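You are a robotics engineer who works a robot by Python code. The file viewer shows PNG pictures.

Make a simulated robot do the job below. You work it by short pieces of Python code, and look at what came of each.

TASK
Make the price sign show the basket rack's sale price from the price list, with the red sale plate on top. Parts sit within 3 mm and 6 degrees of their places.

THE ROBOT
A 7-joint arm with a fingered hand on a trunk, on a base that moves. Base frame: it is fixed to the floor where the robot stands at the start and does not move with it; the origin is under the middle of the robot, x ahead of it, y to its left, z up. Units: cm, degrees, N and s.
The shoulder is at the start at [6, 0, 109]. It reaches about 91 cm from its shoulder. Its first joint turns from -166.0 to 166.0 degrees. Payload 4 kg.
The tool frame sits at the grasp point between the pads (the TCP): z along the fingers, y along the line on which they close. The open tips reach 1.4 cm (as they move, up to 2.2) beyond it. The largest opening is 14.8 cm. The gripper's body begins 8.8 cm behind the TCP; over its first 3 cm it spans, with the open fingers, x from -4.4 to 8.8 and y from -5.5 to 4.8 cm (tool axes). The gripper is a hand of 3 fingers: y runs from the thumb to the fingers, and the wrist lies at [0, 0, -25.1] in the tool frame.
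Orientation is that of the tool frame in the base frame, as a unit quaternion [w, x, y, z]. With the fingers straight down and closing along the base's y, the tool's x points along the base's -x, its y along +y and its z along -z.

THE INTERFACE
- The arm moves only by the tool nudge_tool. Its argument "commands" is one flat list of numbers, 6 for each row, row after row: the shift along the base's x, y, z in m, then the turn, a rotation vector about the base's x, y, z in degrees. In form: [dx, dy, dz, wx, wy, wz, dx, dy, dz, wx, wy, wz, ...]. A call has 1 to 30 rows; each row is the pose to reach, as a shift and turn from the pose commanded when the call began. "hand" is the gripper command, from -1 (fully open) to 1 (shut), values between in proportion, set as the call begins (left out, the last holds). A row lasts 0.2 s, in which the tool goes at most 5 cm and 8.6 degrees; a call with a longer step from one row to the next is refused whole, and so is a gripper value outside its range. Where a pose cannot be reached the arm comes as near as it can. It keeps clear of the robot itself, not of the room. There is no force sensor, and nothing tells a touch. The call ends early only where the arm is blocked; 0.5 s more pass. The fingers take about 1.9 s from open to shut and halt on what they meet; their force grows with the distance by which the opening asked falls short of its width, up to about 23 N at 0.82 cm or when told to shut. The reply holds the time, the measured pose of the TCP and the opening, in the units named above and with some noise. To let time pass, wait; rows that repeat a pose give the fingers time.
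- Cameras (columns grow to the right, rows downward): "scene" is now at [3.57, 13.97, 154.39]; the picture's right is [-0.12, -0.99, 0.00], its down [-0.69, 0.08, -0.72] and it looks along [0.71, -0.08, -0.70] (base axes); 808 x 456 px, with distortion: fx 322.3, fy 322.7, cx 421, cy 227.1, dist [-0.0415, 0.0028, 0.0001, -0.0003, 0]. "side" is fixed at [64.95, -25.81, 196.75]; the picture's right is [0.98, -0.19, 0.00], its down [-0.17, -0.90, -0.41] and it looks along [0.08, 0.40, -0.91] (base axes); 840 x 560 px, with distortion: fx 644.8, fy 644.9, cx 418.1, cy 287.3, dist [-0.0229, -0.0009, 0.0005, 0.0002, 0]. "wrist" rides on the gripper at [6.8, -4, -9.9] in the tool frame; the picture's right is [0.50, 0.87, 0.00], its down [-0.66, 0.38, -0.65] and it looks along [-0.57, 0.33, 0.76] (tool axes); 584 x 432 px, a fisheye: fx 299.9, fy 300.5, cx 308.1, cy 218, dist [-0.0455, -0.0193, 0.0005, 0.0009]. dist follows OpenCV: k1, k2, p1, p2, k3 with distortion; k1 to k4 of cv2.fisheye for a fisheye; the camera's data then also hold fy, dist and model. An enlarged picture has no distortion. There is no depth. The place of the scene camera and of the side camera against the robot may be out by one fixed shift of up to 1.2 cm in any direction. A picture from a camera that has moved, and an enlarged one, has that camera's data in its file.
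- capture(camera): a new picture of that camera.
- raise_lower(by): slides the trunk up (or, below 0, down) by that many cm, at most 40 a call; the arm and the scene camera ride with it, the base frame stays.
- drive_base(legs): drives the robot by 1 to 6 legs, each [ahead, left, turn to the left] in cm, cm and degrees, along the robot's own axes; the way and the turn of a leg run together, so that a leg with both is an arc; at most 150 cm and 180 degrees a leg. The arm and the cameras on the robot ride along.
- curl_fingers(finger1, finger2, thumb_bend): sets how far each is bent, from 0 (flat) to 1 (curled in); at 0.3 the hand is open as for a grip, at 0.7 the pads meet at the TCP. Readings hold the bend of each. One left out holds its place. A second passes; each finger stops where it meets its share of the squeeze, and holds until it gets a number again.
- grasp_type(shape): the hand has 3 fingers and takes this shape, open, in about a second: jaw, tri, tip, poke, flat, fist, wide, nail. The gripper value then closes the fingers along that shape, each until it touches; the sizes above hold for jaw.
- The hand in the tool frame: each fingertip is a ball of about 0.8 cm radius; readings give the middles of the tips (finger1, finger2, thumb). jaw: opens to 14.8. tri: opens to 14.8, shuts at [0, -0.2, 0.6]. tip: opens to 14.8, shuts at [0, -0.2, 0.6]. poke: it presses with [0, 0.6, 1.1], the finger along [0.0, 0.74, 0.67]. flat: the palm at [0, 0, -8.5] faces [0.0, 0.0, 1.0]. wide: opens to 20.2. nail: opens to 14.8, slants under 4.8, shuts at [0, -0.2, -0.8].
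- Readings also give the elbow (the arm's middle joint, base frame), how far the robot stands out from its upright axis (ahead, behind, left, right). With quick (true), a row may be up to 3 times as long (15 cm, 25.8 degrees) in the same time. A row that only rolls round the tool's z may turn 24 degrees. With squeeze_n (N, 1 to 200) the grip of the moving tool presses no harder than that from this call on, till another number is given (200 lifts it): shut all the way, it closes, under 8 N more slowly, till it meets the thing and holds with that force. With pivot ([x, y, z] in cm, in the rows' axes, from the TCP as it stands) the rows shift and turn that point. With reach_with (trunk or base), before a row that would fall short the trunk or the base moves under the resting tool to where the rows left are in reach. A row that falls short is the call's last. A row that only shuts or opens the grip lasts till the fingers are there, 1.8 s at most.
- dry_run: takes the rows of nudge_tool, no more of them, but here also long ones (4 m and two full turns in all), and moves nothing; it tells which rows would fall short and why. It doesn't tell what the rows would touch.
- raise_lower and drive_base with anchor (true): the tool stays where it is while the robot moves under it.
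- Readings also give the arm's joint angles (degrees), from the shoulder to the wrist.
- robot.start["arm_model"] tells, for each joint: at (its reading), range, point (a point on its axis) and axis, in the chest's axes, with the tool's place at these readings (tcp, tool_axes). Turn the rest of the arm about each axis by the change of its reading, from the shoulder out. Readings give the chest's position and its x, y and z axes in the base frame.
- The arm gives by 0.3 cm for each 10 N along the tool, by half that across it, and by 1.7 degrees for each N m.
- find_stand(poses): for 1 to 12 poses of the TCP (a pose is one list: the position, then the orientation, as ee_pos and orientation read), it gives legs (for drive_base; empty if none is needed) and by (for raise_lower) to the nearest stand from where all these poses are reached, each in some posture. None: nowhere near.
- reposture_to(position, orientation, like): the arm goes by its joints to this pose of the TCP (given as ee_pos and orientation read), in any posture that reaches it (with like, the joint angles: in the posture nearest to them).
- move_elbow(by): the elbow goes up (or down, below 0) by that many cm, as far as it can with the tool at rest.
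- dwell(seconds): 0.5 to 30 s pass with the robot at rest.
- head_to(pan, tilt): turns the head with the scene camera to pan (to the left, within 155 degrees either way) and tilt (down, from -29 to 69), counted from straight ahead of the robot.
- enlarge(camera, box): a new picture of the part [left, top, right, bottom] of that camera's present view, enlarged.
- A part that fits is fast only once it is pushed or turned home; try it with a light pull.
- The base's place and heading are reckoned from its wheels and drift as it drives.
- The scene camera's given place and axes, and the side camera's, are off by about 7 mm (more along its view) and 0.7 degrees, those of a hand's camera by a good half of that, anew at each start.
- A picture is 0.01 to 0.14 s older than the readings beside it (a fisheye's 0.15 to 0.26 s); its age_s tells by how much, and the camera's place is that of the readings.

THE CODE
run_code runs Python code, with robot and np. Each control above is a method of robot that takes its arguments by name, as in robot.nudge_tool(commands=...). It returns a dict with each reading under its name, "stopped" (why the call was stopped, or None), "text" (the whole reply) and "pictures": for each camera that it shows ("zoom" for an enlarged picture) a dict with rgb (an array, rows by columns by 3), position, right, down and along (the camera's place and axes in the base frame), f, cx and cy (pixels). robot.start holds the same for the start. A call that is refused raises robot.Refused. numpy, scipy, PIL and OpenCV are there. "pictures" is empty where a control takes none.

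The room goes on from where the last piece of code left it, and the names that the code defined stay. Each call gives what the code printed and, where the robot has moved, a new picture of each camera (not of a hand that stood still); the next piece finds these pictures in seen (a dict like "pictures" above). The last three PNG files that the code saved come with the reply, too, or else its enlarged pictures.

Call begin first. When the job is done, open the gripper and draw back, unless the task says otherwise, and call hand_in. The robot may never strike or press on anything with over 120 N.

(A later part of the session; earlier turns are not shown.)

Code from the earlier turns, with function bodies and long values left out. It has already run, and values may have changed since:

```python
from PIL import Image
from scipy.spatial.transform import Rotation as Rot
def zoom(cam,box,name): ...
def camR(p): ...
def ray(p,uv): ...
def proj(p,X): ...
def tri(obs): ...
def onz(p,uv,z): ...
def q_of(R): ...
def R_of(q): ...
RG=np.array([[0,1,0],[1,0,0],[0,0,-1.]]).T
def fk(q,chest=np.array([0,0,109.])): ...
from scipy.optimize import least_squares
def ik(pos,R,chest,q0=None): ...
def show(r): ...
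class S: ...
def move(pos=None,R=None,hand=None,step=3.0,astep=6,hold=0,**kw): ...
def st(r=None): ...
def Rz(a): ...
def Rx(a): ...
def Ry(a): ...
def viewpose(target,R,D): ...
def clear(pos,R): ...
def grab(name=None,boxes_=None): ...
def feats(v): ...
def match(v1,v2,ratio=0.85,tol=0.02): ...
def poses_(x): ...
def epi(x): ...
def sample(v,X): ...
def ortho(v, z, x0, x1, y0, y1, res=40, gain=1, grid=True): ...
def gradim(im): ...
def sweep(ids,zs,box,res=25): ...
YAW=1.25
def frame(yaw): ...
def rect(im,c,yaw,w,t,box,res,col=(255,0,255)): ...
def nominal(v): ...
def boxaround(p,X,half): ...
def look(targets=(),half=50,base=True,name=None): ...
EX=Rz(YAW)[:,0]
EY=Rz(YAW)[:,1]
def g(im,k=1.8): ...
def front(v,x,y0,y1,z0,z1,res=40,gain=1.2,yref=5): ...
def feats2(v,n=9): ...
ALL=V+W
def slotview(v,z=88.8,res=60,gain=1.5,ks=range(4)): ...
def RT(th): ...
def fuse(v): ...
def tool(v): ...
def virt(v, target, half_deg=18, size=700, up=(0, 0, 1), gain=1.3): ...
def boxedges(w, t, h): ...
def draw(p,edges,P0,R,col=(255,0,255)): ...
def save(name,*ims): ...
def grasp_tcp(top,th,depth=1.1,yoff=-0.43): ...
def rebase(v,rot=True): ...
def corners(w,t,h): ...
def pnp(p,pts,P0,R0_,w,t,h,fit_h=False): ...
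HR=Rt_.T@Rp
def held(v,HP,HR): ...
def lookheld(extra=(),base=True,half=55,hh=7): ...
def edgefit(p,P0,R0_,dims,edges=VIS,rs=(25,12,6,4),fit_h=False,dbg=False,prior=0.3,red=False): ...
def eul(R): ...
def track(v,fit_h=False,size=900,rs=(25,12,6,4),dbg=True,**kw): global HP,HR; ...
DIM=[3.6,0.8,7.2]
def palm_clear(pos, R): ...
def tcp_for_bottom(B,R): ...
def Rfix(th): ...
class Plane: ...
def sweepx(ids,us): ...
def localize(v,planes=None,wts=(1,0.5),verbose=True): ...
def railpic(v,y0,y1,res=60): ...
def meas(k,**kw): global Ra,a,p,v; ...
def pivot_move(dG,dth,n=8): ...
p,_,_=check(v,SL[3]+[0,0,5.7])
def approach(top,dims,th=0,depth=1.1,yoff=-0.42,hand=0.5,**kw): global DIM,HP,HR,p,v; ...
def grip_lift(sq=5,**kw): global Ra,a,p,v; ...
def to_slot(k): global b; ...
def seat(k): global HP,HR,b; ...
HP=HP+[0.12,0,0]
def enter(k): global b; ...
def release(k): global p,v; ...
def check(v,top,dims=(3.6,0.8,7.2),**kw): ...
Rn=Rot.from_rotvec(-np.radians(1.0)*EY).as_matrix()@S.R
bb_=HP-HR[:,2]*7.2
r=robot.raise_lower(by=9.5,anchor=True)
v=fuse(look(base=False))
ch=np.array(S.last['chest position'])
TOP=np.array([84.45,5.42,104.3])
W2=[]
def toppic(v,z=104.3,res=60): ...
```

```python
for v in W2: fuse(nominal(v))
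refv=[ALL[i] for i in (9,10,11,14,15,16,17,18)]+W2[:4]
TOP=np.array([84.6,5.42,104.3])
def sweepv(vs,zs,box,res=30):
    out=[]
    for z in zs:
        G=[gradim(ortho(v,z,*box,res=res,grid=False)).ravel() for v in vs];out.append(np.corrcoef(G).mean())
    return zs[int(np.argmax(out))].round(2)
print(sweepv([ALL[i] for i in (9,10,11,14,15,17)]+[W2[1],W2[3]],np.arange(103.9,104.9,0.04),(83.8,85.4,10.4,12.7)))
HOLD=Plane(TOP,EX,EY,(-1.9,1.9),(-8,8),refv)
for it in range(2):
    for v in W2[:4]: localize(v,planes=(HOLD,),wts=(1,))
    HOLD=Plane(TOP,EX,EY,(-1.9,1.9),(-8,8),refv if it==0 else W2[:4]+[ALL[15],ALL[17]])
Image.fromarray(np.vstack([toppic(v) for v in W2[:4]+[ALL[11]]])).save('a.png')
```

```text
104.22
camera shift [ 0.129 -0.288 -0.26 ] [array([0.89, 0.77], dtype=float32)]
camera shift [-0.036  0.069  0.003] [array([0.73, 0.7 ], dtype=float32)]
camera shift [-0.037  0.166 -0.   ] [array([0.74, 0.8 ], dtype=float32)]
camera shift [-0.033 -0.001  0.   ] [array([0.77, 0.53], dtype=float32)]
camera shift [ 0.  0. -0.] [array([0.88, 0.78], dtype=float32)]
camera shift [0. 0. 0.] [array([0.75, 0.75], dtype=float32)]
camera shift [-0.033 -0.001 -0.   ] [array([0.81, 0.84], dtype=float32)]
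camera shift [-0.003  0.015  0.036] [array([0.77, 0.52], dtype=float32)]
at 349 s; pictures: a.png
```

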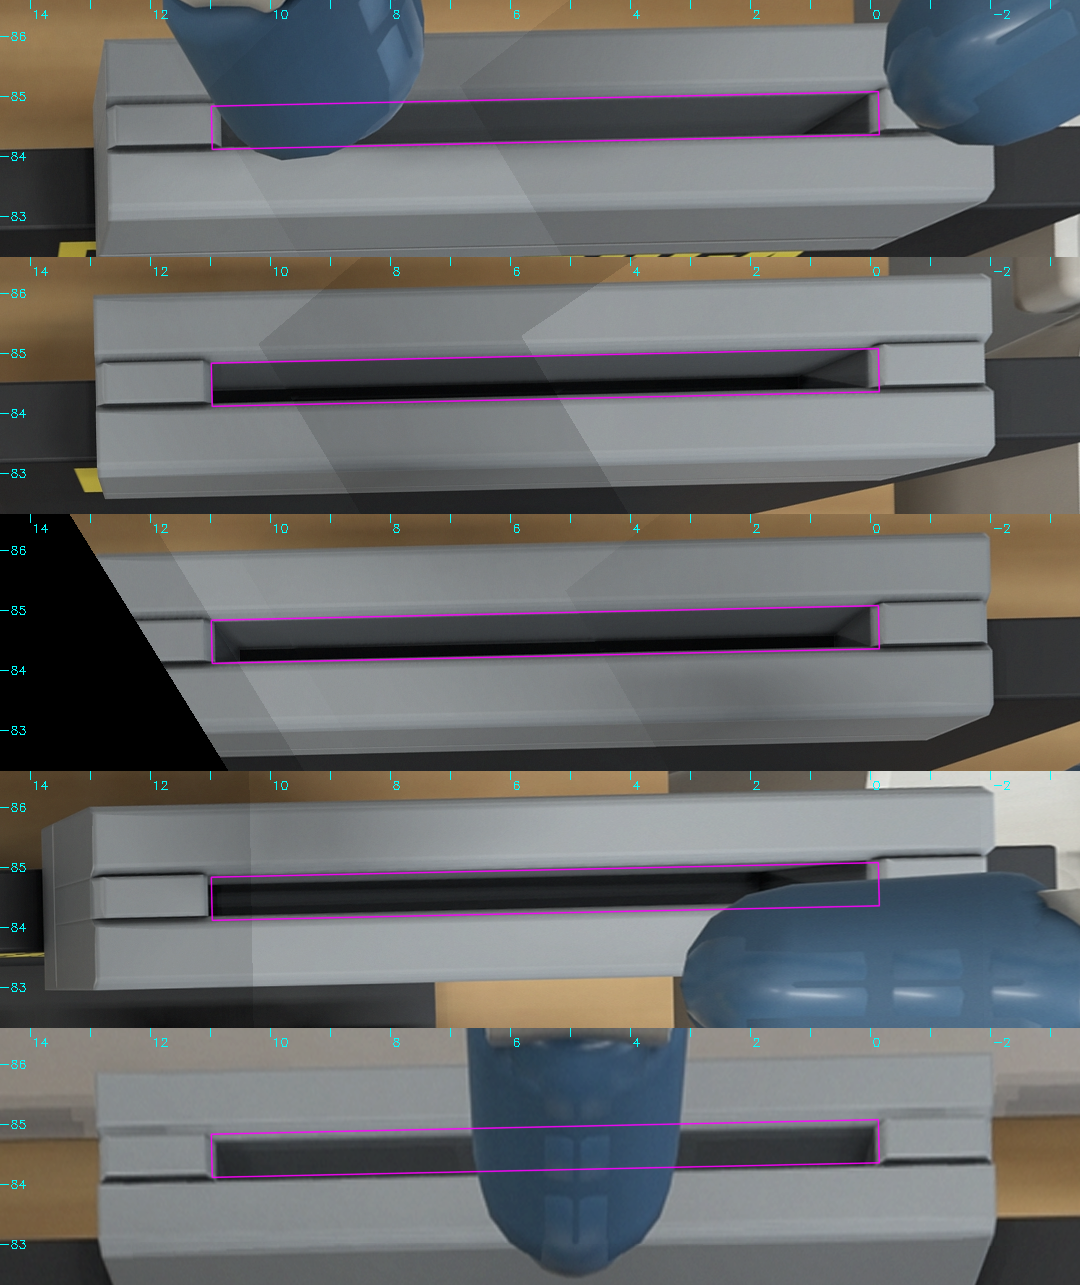

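```python
fuse(nominal(W2[0]))
HOLD=Plane(TOP,EX,EY,(-1.9,1.9),(-8,8),[W2[1],W2[2],W2[3]])
TOPS=np.array([84.66,5.44,104.27])
SALE=np.array([63.87,-1.89,95.7]);PD=(11.0,0.6,6.0)
move([74,3,113],RT(0),hand=0.5)
gp=grasp_tcp(SALE,0,1.2,-0.15)
move([gp[0],gp[1],106]);move(gp+[0,0,3],step=2)
def plook(top):
    return fuse(look([top+EY*4.5,top-EY*3.5,top+EY*4.5-[0,0,5],top-EY*2-[0,0,5]],half=65))
PE=[(0,1),(1,2),(2,3),(3,0),(0,4),(1,5)]
def pvirt(v,top,Ra=None,size=1000):
    Ra=Rz(YAW) if Ra is None else Ra
    return virt(v,top+Ra@np.array([0,1.6,-1.5]),half_deg=31,size=size,up=Ra@np.array([1,0,0.]))
def pcheck(v,top):
    p=pvirt(v,top);a,Ra,h,e=edgefit(p,np.array(top,float),Rz(YAW),list(PD),edges=PE,rs=(12,6,4),dbg=True,red=True,prior=3)
    print('seen top',a.round(2),'off',(Rz(-YAW)@(a-top)).round(2),'eul',eul(Ra),e)
    draw(p,[(corners(*PD)[i],corners(*PD)[j]) for i,j in PE],a,Ra);return p,a,Ra
v=plook(SALE);st();p,a,Ra=pcheck(v,SALE);print(tool(v)[0]-grasp_tcp(a,0,1.2,-0.15));save('a.png',p['rgb'])
```

```text
pos [63.93, -2.24, 98.01] err [-0.09 -0.35 -0.09] rot err [ 0.   -0.16 -0.12] open 3.65 tips [[2.33, 1.3, 0.63], [-2.31, 1.31, 0.58], [-0.01, -2.54, 0.61]] q [-14.2, 22.3, -24.9, 116.8, 13.4, 43.6, -20.3] chest [18.4, 2.89, 114.07]
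seen top [63.96 -1.95 95.63] off [ 0.09 -0.06 -0.07] eul [0.14 0.12 0.24] (np.float64(0.5), np.float64(0.75), 113)
[-0.166 -0.279  2.985]
at 356 s; pictures: scene, wrist, side, a.png
```

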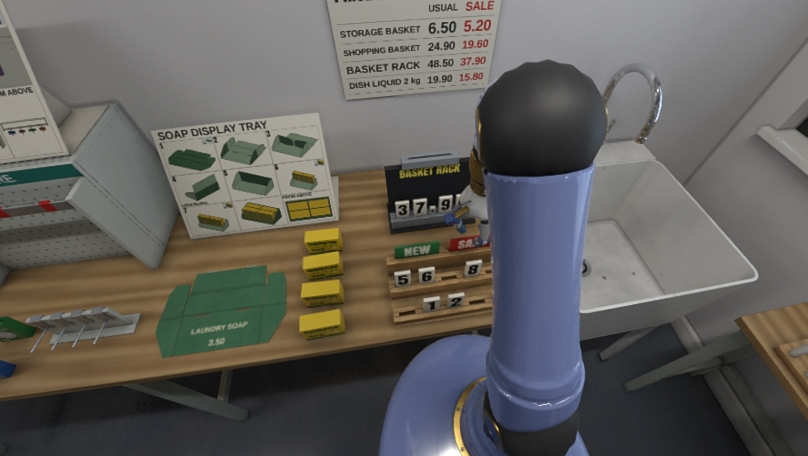

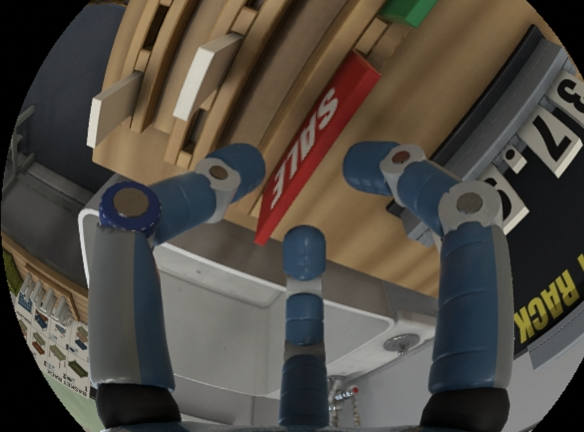

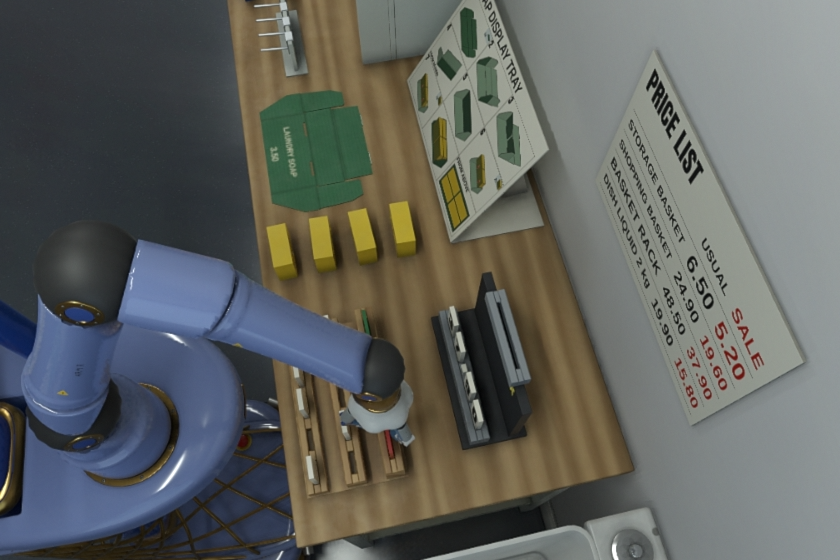

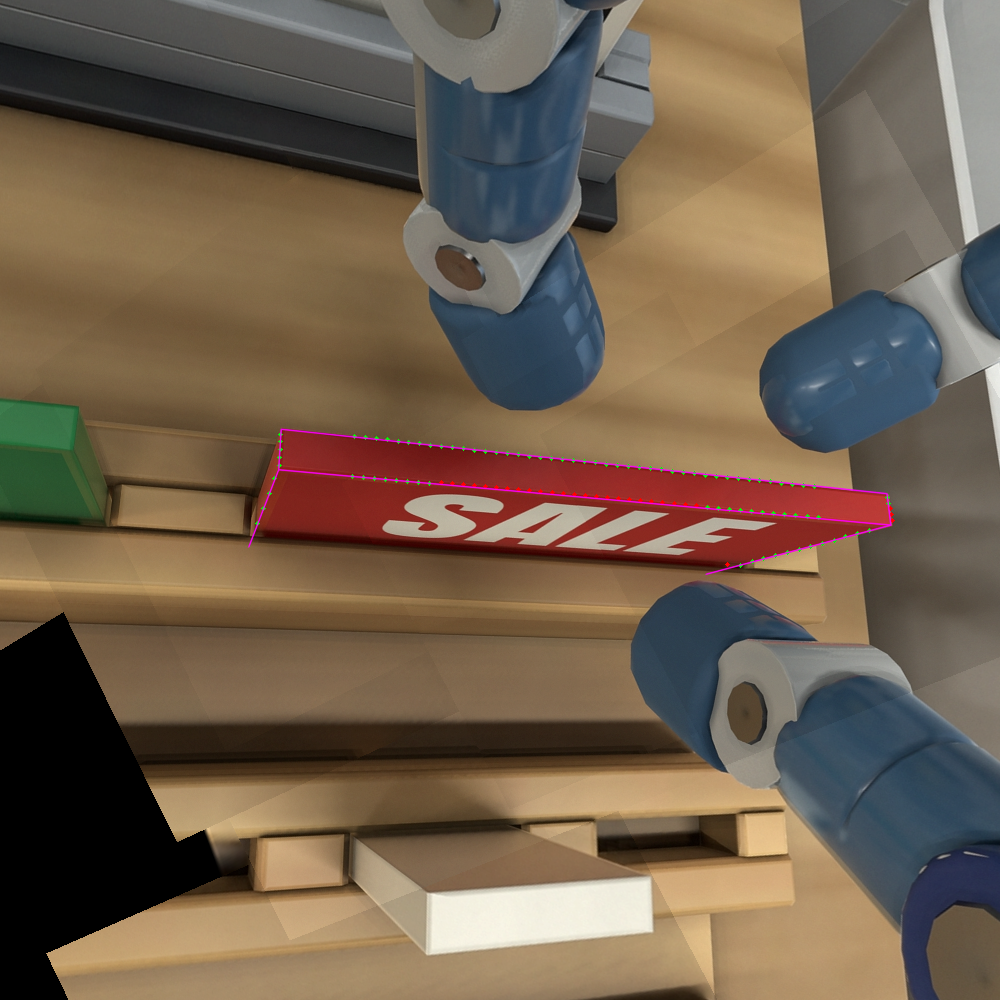

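```python
YO=-0.2
P_,R_=tool(v);move(S.pos+(grasp_tcp(a,0,1.2,YO)+[0,0,1.8]-P_),hand=0.42,step=0.6,hold=3)
v=plook(SALE);p,a,Ra=pcheck(v,SALE);P_,R_=tool(v);d=grasp_tcp(a,0,1.2,YO)-P_;print(d)
assert np.abs(d[:2]).max()<0.3
move(S.pos+d,step=0.5)
v=plook(SALE);p,a,Ra=pcheck(v,SALE);P_,R_=tool(v);HP=R_.T@(a-P_);HR=R_.T@Ra;print('in hand',HP);st()
move(hand=1,hold=10,squeeze_n=6);st()
v=plook(SALE);p,a,Ra=pcheck(v,SALE);P_,R_=tool(v);HP=R_.T@(a-P_);HR=R_.T@Ra;print('in hand',HP);st()
save('a.png',p['rgb'])
```

```text
seen top [64.06 -1.88 95.11] off [ 0.19  0.   -0.59] eul [-4.03 -0.97 -1.27] (np.float64(0.45), np.float64(0.97), 117)
[ 0.186 -0.213 -2.379]
seen top [63.8  -1.81 95.76] off [-0.07  0.08  0.06] eul [ 0.38 -0.38  0.31] (np.float64(0.35), np.float64(0.9), 139)
in hand [-0.005 -0.542 -1.229]
pos [64.33, -1.82, 94.5] err [-0.09 -0.   -0.04] rot err [ 0.   -0.16 -0.12] open 4.22 tips [[2.46, 1.45, 0.63], [-2.5, 1.51, 0.59], [-0.01, -2.92, 0.62]] q [-14.0, 27.5, -24.5, 117.1, 17.8, 38.8, -23.4] chest [18.2, 2.78, 114.31]
pos [64.33, -1.82, 94.49] err [-0.09 -0.   -0.05] rot err [ 0.08 -0.08 -0.12] open 0.57 tips [[0.71, 0.44, 0.47], [-0.65, 0.54, 0.58], [0.0, -1.24, 0.62]] q [-14.0, 27.6, -24.5, 117.1, 17.8, 38.8, -23.4] chest [18.2, 2.78, 114.31]
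seen top [63.9  -1.8  95.82] off [0.03 0.09 0.12] eul [0.38 0.14 0.44] (np.float64(0.49), np.float64(0.87), 139)
in hand [ 0.007 -0.435 -1.3  ]
pos [64.32, -1.82, 94.49] err [-0.1  -0.   -0.05] rot err [ 0.08 -0.08 -0.12] open 0.64 tips [[0.71, 0.44, 0.47], [-0.74, 0.46, 0.5], [0.0, -1.24, 0.62]] q [-14.0, 27.6, -24.4, 117.1, 17.8, 38.8, -23.4] chest [18.2, 2.78, 114.31]
at 365 s; pictures: scene, wrist, side, a.png
```

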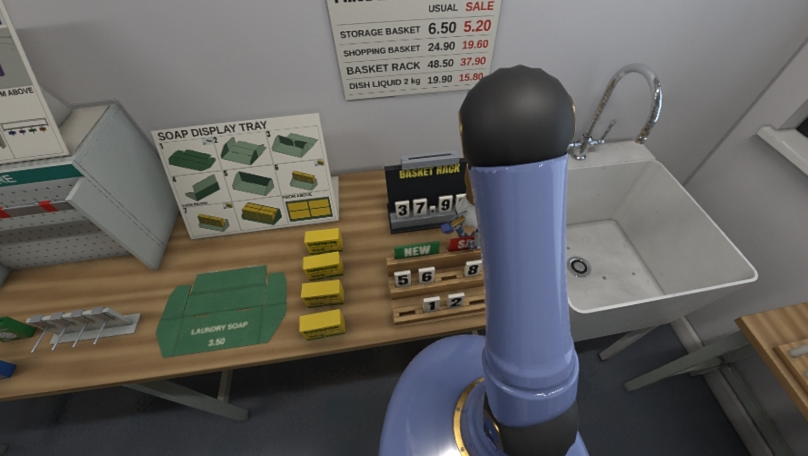

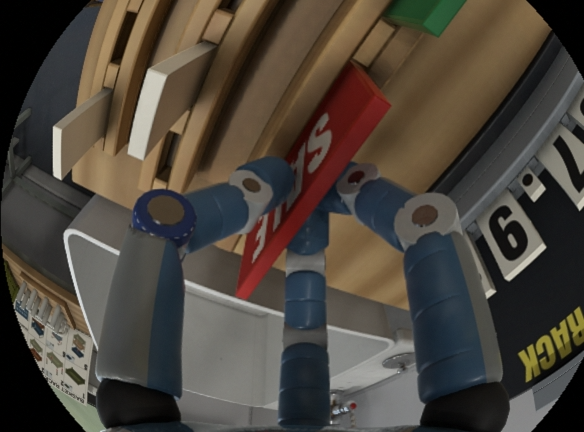

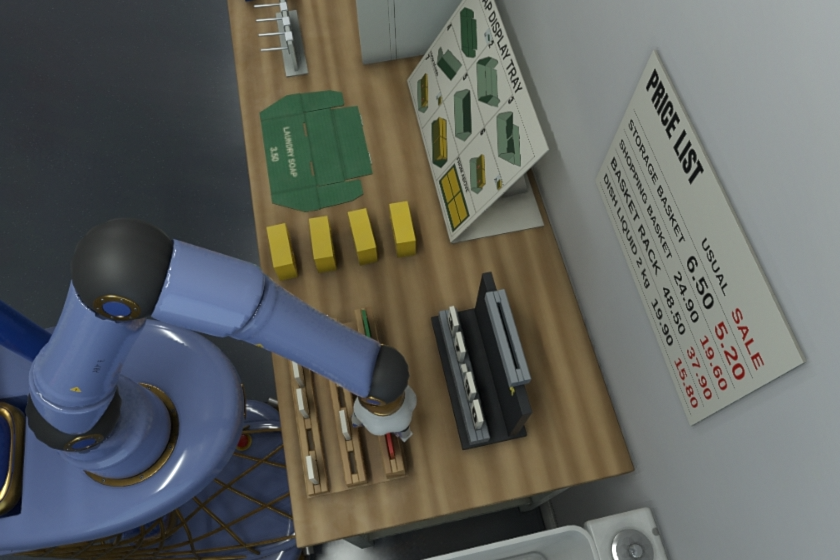

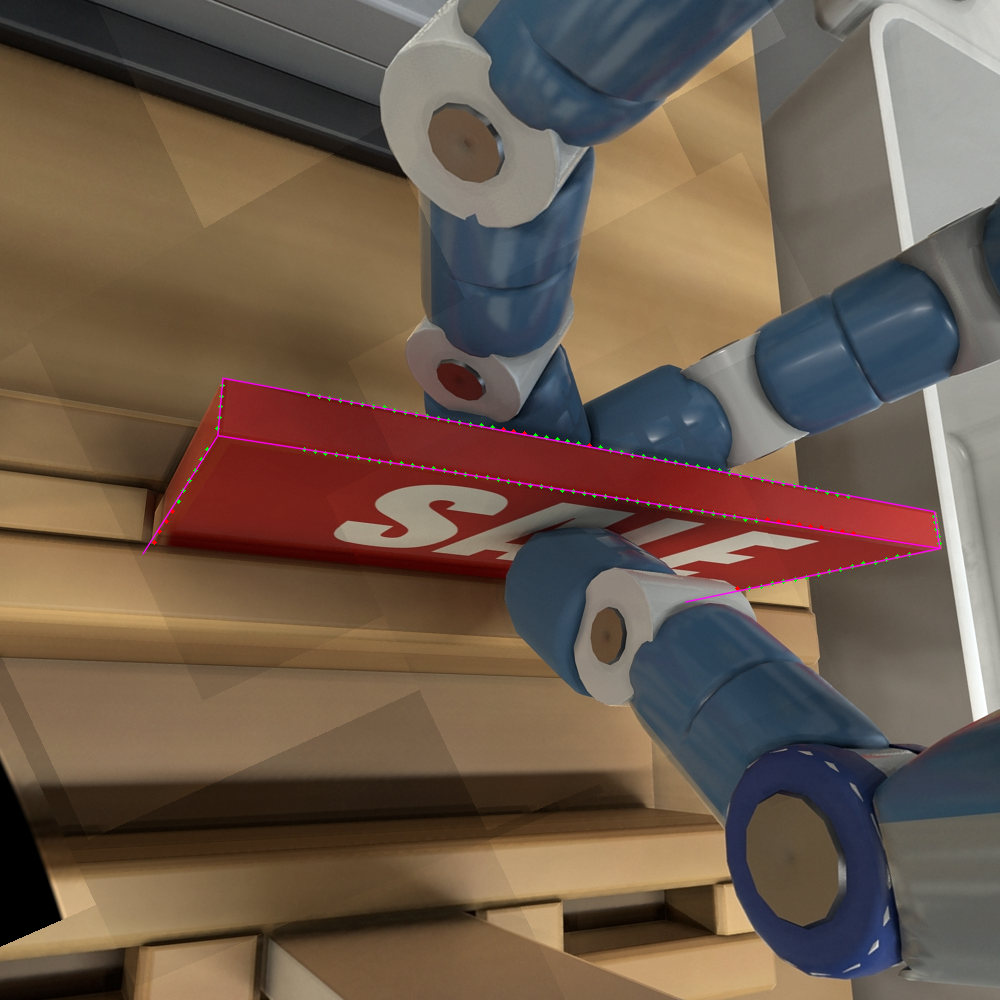

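```python
move(hand=0.5,hold=6)
move(S.pos+[-0.33,0,0.3],step=0.2)
v=plook(SALE);p,a,Ra=pcheck(v,SALE);P_,R_=tool(v);HP=R_.T@(a-P_);print('in hand',HP);st()
move(hand=1,hold=10,squeeze_n=6);st()
v=plook(SALE);p,a,Ra=pcheck(v,SALE);P_,R_=tool(v);HP=R_.T@(a-P_);HR=R_.T@Ra;print('in hand',HP);st()
save('a.png',p['rgb'])
```

```text
seen top [63.94 -1.83 95.69] off [ 0.07  0.06 -0.01] eul [ 0.45 -0.2   0.35] (np.float64(0.47), np.float64(0.88), 137)
in hand [ 0.053 -0.106 -0.952]
pos [64.05, -1.85, 94.76] err [-0.04 -0.03 -0.08] rot err [ 0.   -0.16 -0.12] open 3.61 tips [[2.31, 1.31, 0.61], [-2.26, 1.35, 0.67], [0.03, -2.68, 0.62]] q [-14.1, 26.8, -24.7, 117.8, 17.4, 38.9, -23.3] chest [18.2, 2.78, 114.31]
pos [64.06, -1.85, 94.75] err [-0.03 -0.03 -0.09] rot err [ 0.   -0.16 -0.12] open 0.66 tips [[0.67, 0.44, 0.5], [-0.58, 0.52, 0.49], [0.02, -1.36, 0.55]] q [-14.1, 26.8, -24.7, 117.8, 17.5, 38.8, -23.3] chest [18.2, 2.78, 114.31]
seen top [63.9  -1.79 96.14] off [0.03 0.1  0.44] eul [6.25 9.54 4.3 ] (np.float64(0.47), np.float64(0.68), 69)
in hand [ 0.085 -0.146 -1.417]
pos [64.06, -1.85, 94.75] err [-0.03 -0.03 -0.09] rot err [ 0.   -0.16 -0.12] open 0.66 tips [[0.67, 0.44, 0.5], [-0.58, 0.52, 0.49], [0.02, -1.36, 0.55]] q [-14.1, 26.8, -24.7, 117.8, 17.5, 38.8, -23.3] chest [18.2, 2.78, 114.31]
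at 374 s; pictures: scene, wrist, side, a.png
```

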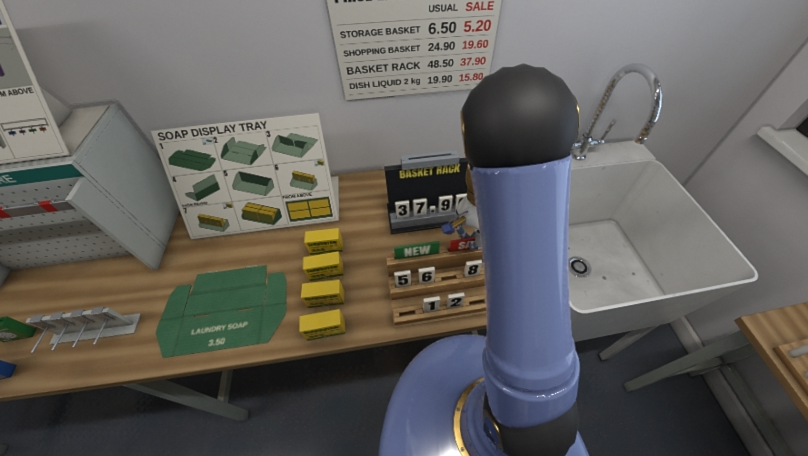

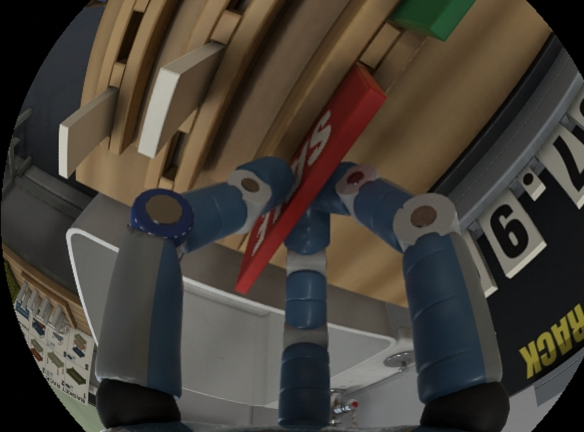

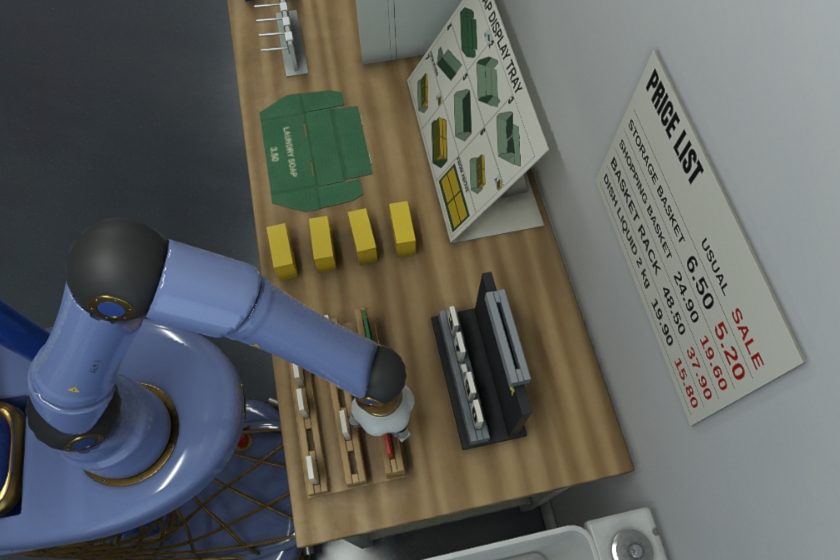

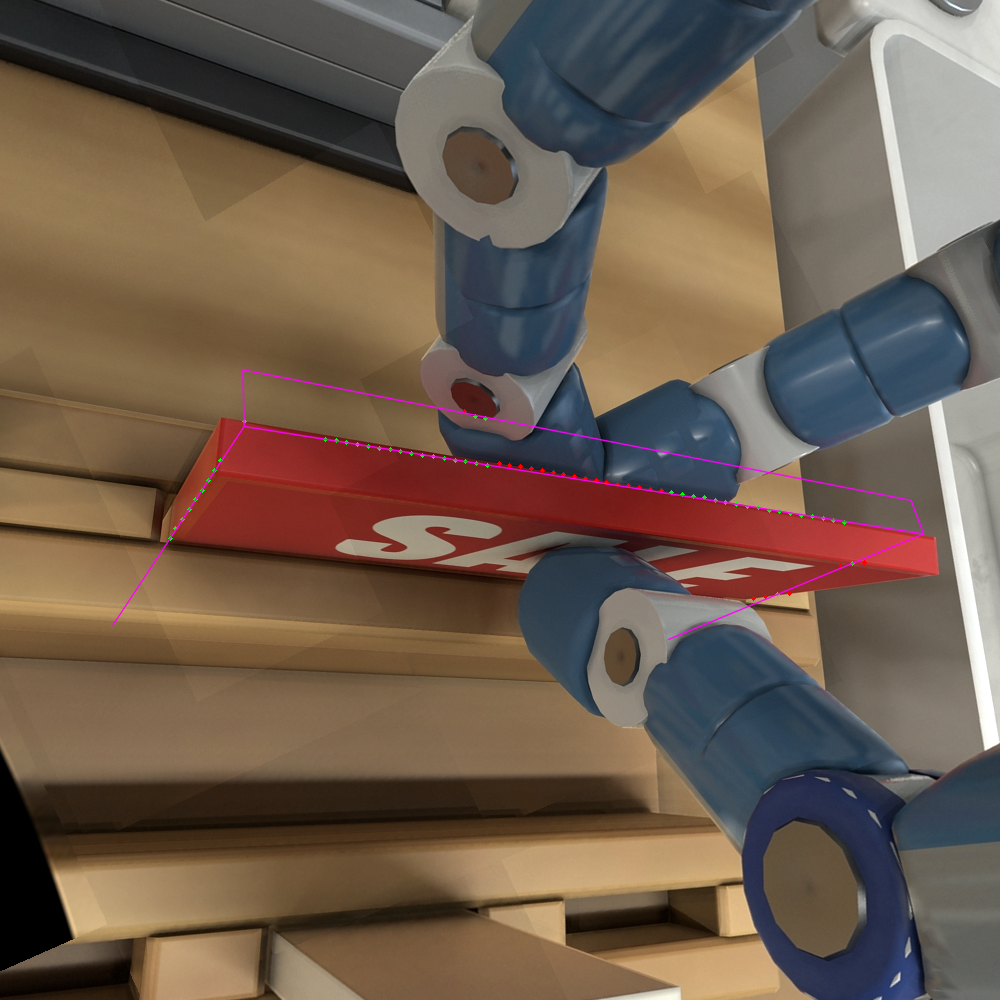

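```python
move(S.pos+[0.38,0,0],step=0.15)
v=plook(SALE);p,a,Ra=pcheck(v,SALE);P_,R_=tool(v);HP=R_.T@(a-P_);HR=R_.T@Ra;print('in hand',HP);st()
save('b.png',p['rgb'])
assert np.abs(eul(Ra)).max()<2.5
move(S.pos+[0,0,2.2],step=0.25);move(S.pos+[0,0,3],step=0.6);robot.dwell(seconds=3)
DIM=list(PD)
PV=[(0,1),(1,2),(2,3),(3,0),(0,4),(3,7),(4,7),(4,5),(1,5)]
def ptrack(v,fit_h=False,edges=PV,rs=(20,12,6,4)):
    global HP,HR
    a,Ra=held(v,HP,HR);p=pvirt(v,a,Ra)
    a,Ra,h,e=edgefit(p,a,Ra,DIM,fit_h=fit_h,dbg=True,rs=rs,red=True,edges=edges,prior=5);P_,R_=tool(v);HP=R_.T@(a-P_);HR=R_.T@Ra
    draw(p,[(corners(DIM[0],DIM[1],h)[i],corners(DIM[0],DIM[1],h)[j]) for i,j in edges],a,Ra)
    print('top',a.round(2),'bottom',(a-Ra[:,2]*h).round(2),'eul',eul(Ra),'| in hand',HP.round(2),Rot.from_matrix(RG@HR).as_euler('xyz',degrees=True).round(2),'h',round(h,2),e)
    return p,a,Ra
v=plook(S.pos+S.R@HP);st();p,a,Ra=ptrack(v,True);save('a.png',p['rgb'])
```

```text
seen top [63.94 -1.9  95.76] off [ 0.07 -0.02  0.06] eul [-1.03 -2.58  0.05] (np.float64(0.73), np.float64(0.59), 69)
in hand [ 0.059 -0.522 -0.878]
pos [64.39, -1.95, 94.86] err [-0.08 -0.13  0.02] rot err [ 0.08 -0.08 -0.12] open 0.66 tips [[0.67, 0.44, 0.5], [-0.58, 0.52, 0.49], [0.02, -1.36, 0.55]] q [-14.0, 27.2, -24.6, 116.8, 17.4, 39.5, -23.2] chest [18.19, 2.78, 114.31]
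Traceback (most recent call last):
  File "code54", line 5, in <module>
    assert np.abs(eul(Ra)).max()<2.5
           ^^^^^^^^^^^^^^^^^^^^^^^^^
AssertionError
at 376 s; pictures: scene, wrist, side, b.png
```

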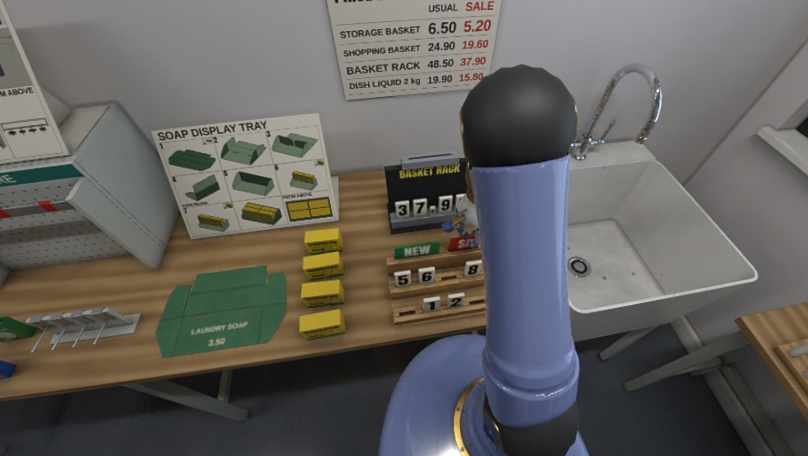

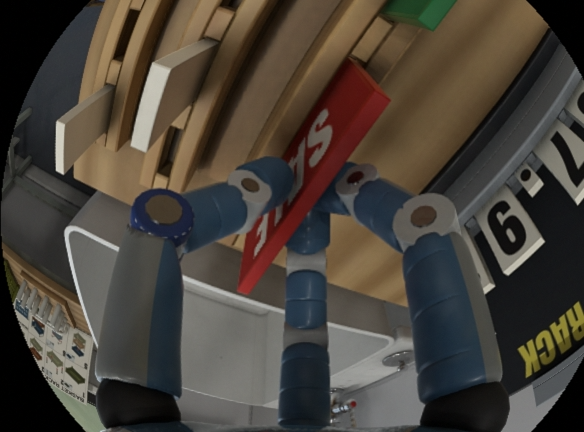

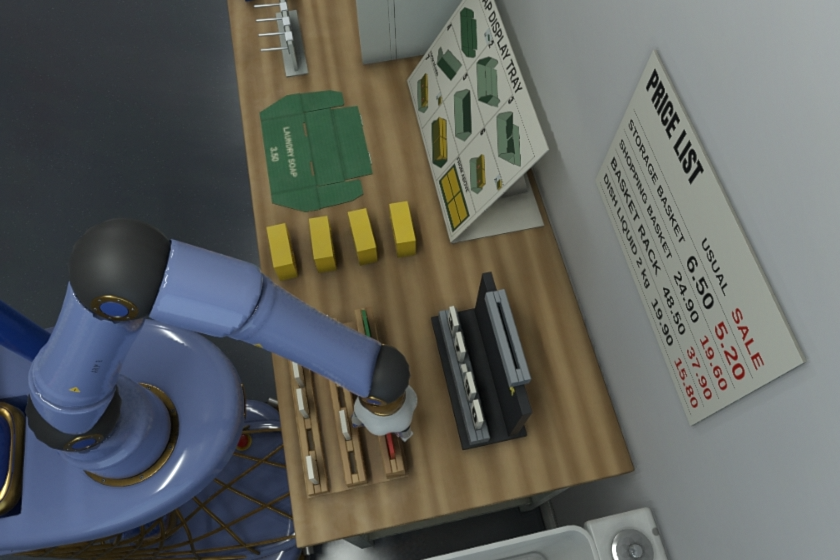

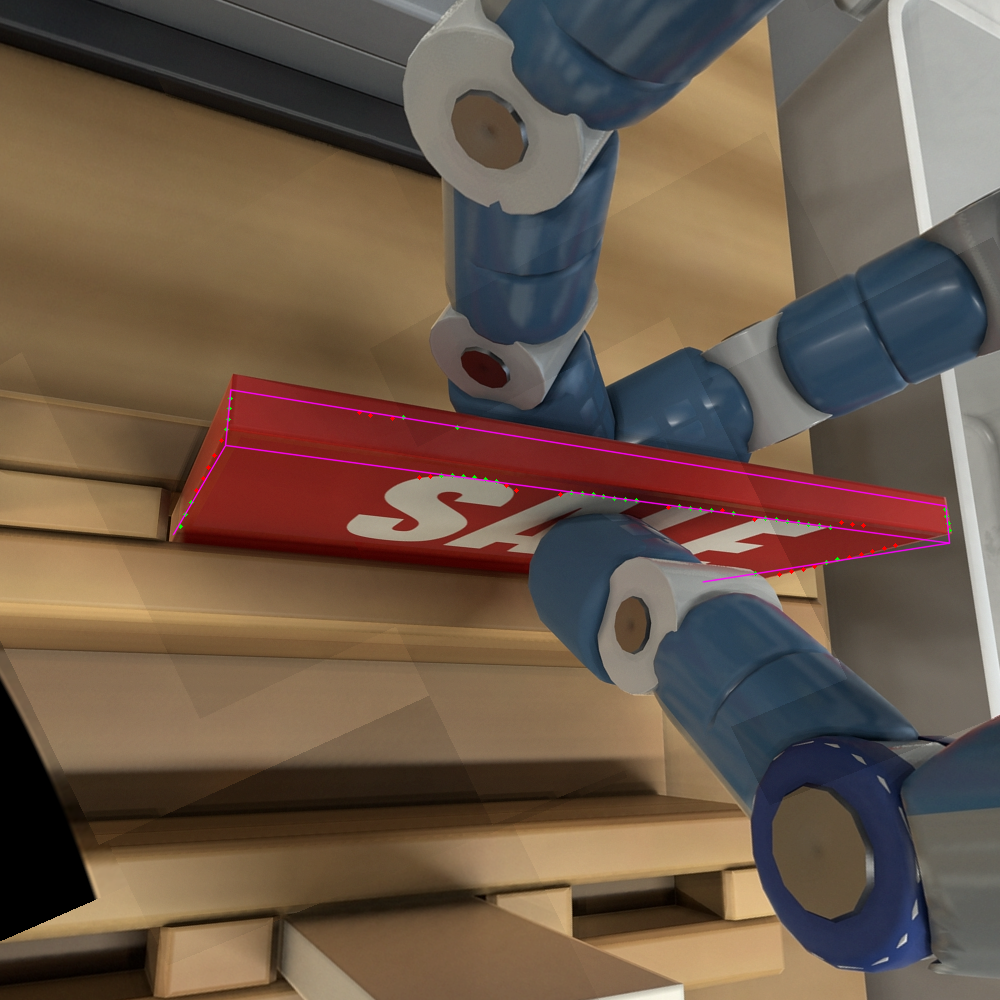

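```python
def multifit(p,a0,R0_,dims,edges,fit_h=False):
    best=None
    for dx in (-0.25,-0.12,0,0.12,0.25):
        for dp in (-2.5,0,2.5):
            try: r=edgefit(p,a0+R0_[:,0]*dx,R0_@Ry(dp),list(dims),edges=edges,rs=(14,7,4),red=True,prior=5,fit_h=fit_h)
            except Exception as ex: continue
            sc=r[3][1]*r[3][2]
            if best is None or sc>best[0]: best=(sc,r)
    a,Ra,h,e=best[1]
    return edgefit(p,a,Ra,[dims[0],dims[1],h],edges=edges,rs=(4,3),red=True,prior=2,fit_h=fit_h,dbg=True)
DIM=list(PD)
PV=[(0,1),(1,2),(2,3),(3,0),(0,4),(3,7),(4,7),(4,5),(1,5)]
PI=[(0,1),(1,2),(2,3),(3,0),(0,4),(3,7),(1,5)]
def ptrack(v,fit_h=False,edges=PV):
    global HP,HR
    a,Ra=held(v,HP,HR);p=pvirt(v,a,Ra)
    a,Ra,h,e=multifit(p,a,Ra,DIM,edges,fit_h);P_,R_=tool(v);HP=R_.T@(a-P_);HR=R_.T@Ra
    draw(p,[(corners(DIM[0],DIM[1],h)[i],corners(DIM[0],DIM[1],h)[j]) for i,j in edges],a,Ra)
    print('top',a.round(2),'bottom',(a-Ra[:,2]*h).round(2),'eul',eul(Ra),'| in hand',HP.round(2),Rot.from_matrix(RG@HR).as_euler('xyz',degrees=True).round(2),'h',round(h,2),e)
    return p,a,Ra
HP=np.array([0.03,-0.42,-0.95]);HR=RG.T
p,a,Ra=ptrack(v,edges=PI);save('b.png',p['rgb'])
assert np.abs(eul(Ra)).max()<3
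move(S.pos+[-0.08,0,2.2],step=0.25);move(S.pos+[0,0,3],step=0.6);robot.dwell(seconds=3)
v=plook(S.pos+S.R@HP);st();p,a,Ra=ptrack(v,True);save('a.png',p['rgb'])
```

```text
top [64.08 -1.89 95.83] bottom [63.94 -1.94 89.83] eul [-0.41  1.3   0.15] | in hand [ 0.07 -0.38 -0.95] [-0.41  1.31  0.27] h 6.0 (np.float64(0.58), np.float64(0.96), 146)
pos [64.4, -1.86, 100.09] err [ 0.01 -0.04  0.05] rot err [ 0.   -0.16 -0.12] open 0.63 tips [[0.52, 0.57, 0.5], [-0.61, 0.5, 0.57], [0.02, -1.36, 0.55]] q [-16.3, 21.0, -27.0, 114.8, 12.9, 47.0, -19.4] chest [18.2, 2.78, 114.31]
top [ 63.87  -1.86 101.  ] bottom [64.15 -1.92 94.61] eul [-0.62 -2.5  -0.51] | in hand [ 0.06 -0.48 -0.94] [-0.6  -2.43 -0.47] h 6.39 (np.float64(0.45), np.float64(0.94), 178)
at 384 s; pictures: scene, wrist, side, b.png, a.png
```

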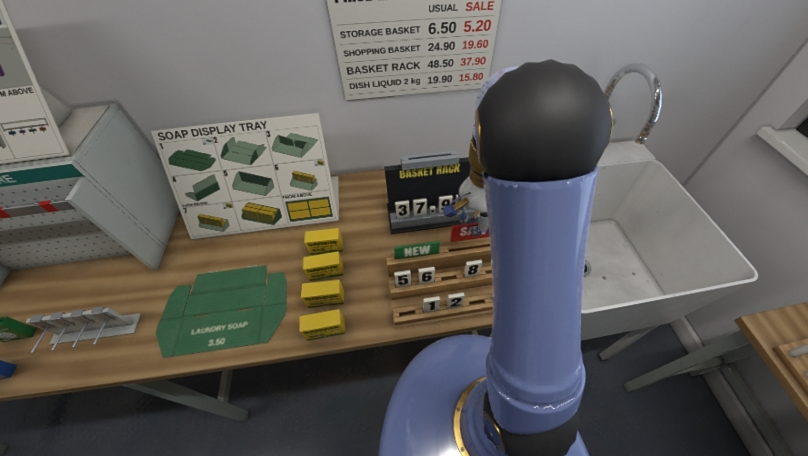

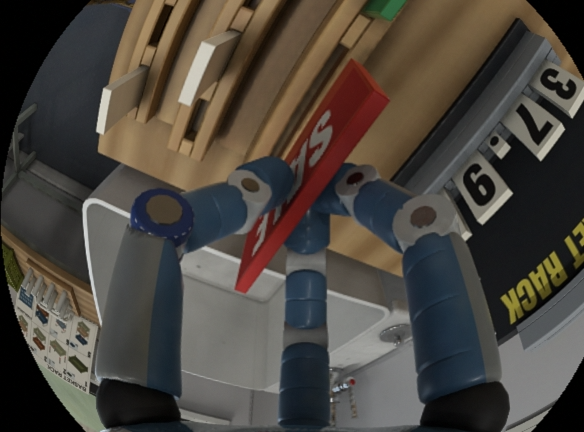

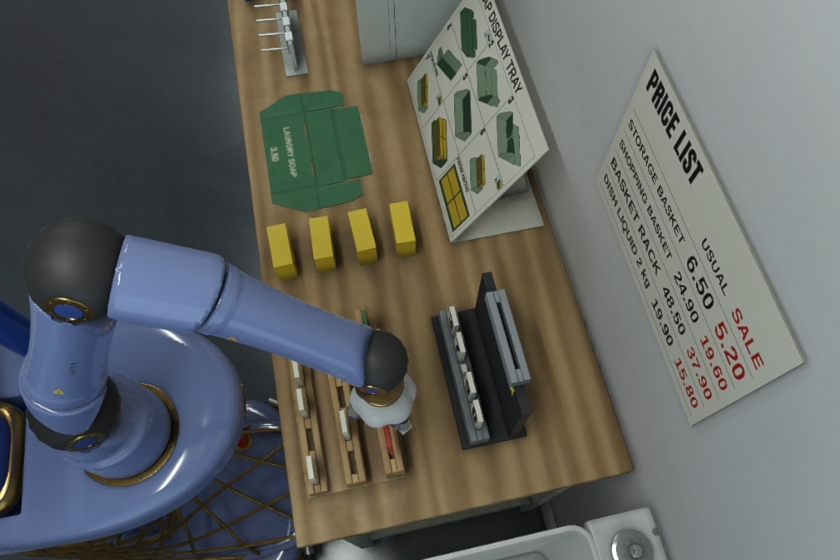

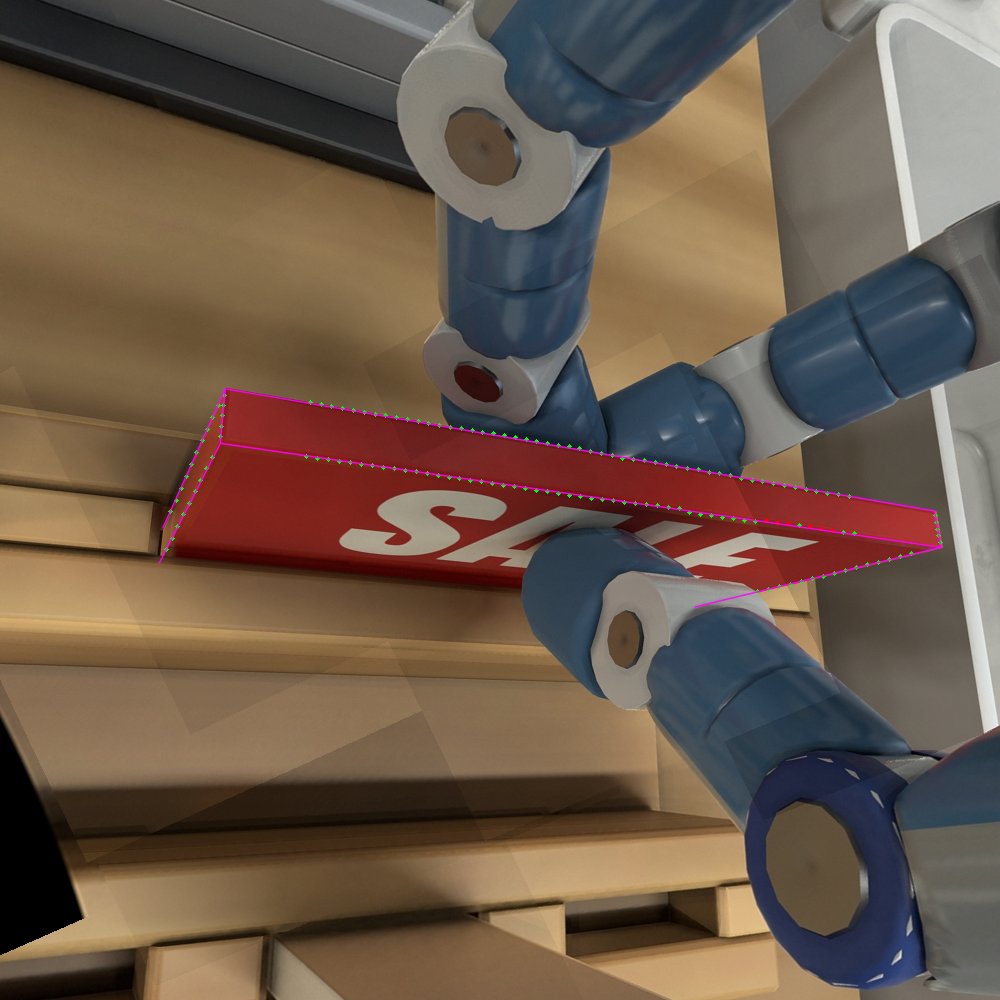

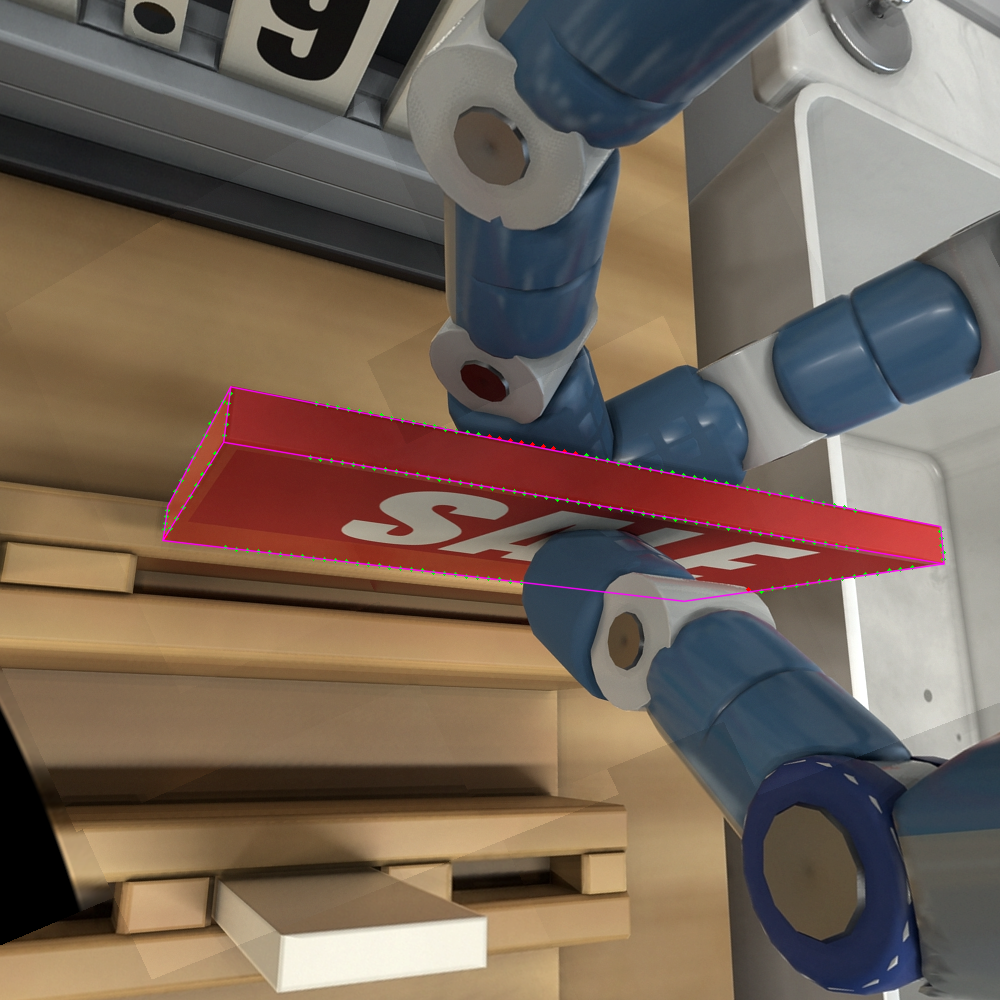

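```python
move([64.4,-1.9,112],step=1.5);move([60,20,110],step=2)
v=plook(S.pos+S.R@HP);st();p,a,Ra=ptrack(v,True)
ps=robot.capture(camera='scene')['pictures']['scene'];uv=proj(ps,a-[0,0,3])[0];print(uv)
z=zoom('scene',[int(uv[0]-67),int(uv[1]-38),int(uv[0]+67),int(uv[1]+38)],'zz')
```

```text
pos [60.17, 19.93, 110.01] err [ 0.17 -0.07  0.01] rot err [ 0.   -0.16 -0.12] open 0.63 tips [[0.52, 0.57, 0.5], [-0.59, 0.47, 0.52], [0.02, -1.36, 0.55]] q [-38.4, 9.9, -14.2, 107.9, 2.7, 62.4, 21.8] chest [18.2, 2.79, 114.31]
top [ 59.79  19.91 110.72] bottom [ 59.8   19.92 105.36] eul [ 0.15 -0.12 -0.36] | in hand [ 0.03 -0.36 -0.66] [ 0.18 -0.05 -0.25] h 5.36 (np.float64(0.06), np.float64(0.95), 168)
[376.913 234.317]
at 390 s; pictures: scene, wrist, side, zz.png
```

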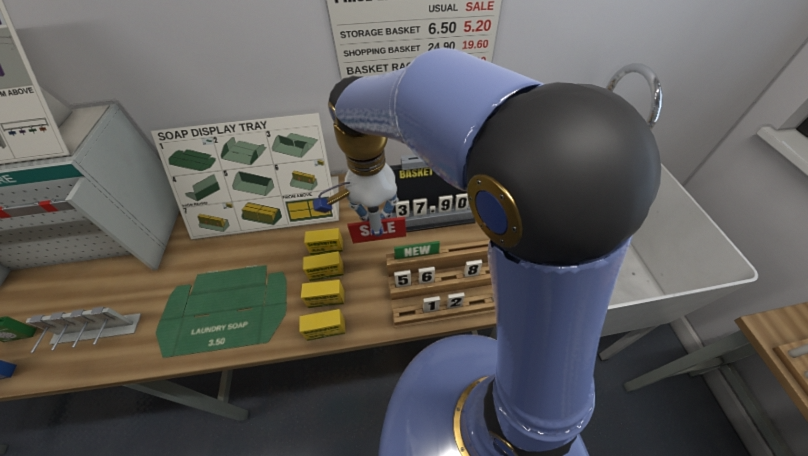

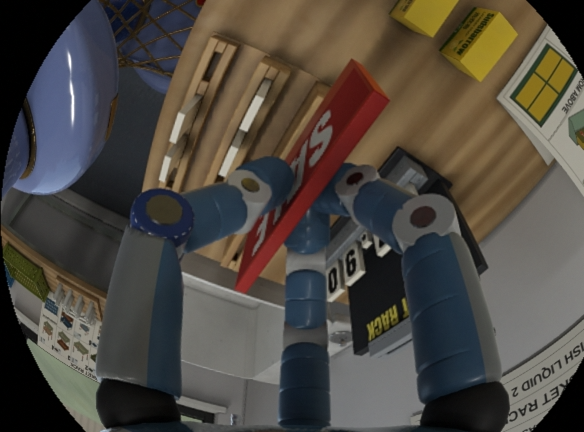

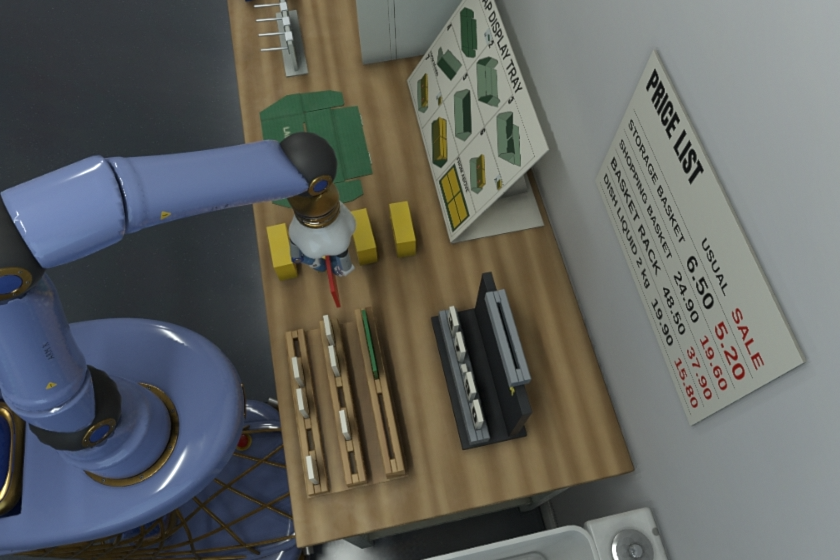

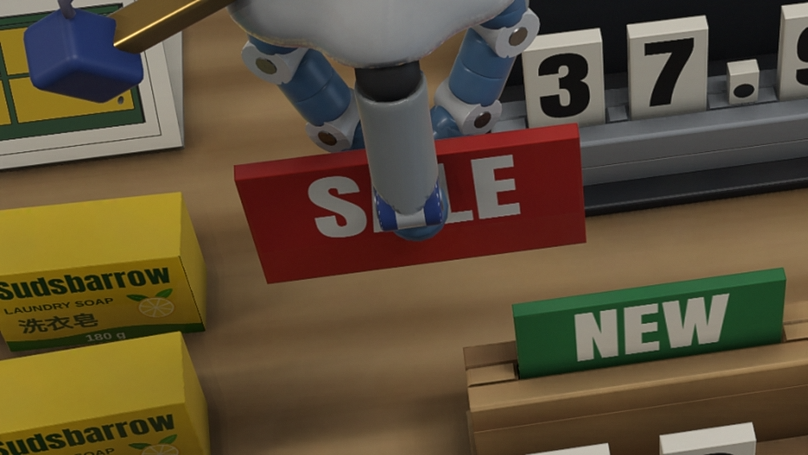

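```python
for hh in (5.6,5.8,6.0,6.2,6.4):
    a0,R0_=held(v,np.array([0.05,-0.42,-0.85]),RG.T@Ry(-1.5));pw=pvirt(v,a0,R0_)
    aa,RR,_,e=multifit(pw,a0,R0_,[11,0.6,hh],PV)
    # scene: keep this orientation, free shift and height
    pts={0:(235,181),1:(580,137),4:(267,283),5:(586,242),3:(234,166),2:(578,123)};ids=list(pts);uv=np.array([pts[i] for i in ids],float)
    f=lambda x:(proj(z,aa+x[:3]+corners(11,0.6,x[3])[ids]@RR.T)-uv).ravel()
    s=least_squares(f,[0,0,0,6.]);P_,R_=tool(v)
    print(hh,'wrist eul',eul(RR),e,'in hand',(R_.T@(aa-P_)).round(2),'scene h',s.x.round(2),np.abs(s.fun).max().round(1))
```

```text
5.6 wrist eul [-0.07 -0.69 -0.46] (np.float64(0.44), np.float64(0.95), 169) in hand [ 0.03 -0.37 -0.7 ] scene h [ 0.88 -0.29 -0.1   5.76] 1.3
5.8 wrist eul [-0.36 -1.61 -0.37] (np.float64(0.58), np.float64(0.9), 177) in hand [ 0.06 -0.46 -0.94] scene h [ 0.94 -0.31 -0.3   5.87] 0.8
6.0 wrist eul [-0.34 -1.39 -0.55] (np.float64(0.45), np.float64(0.92), 168) in hand [ 0.02 -0.35 -0.65] scene h [ 0.83 -0.27 -0.01  5.84] 0.8
6.2 wrist eul [-0.56 -1.97 -0.73] (np.float64(0.56), np.float64(0.94), 174) in hand [ 0.04 -0.41 -0.81] scene h [ 0.87 -0.28 -0.15  5.92] 1.2
6.4 wrist eul [-0.68 -2.55 -0.65] (np.float64(0.44), np.float64(0.79), 177) in hand [ 0.05 -0.46 -0.9 ] scene h [ 0.89 -0.29 -0.21  6.  ] 1.3
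at 390 s; pictures: none, as the robot has not moved
```

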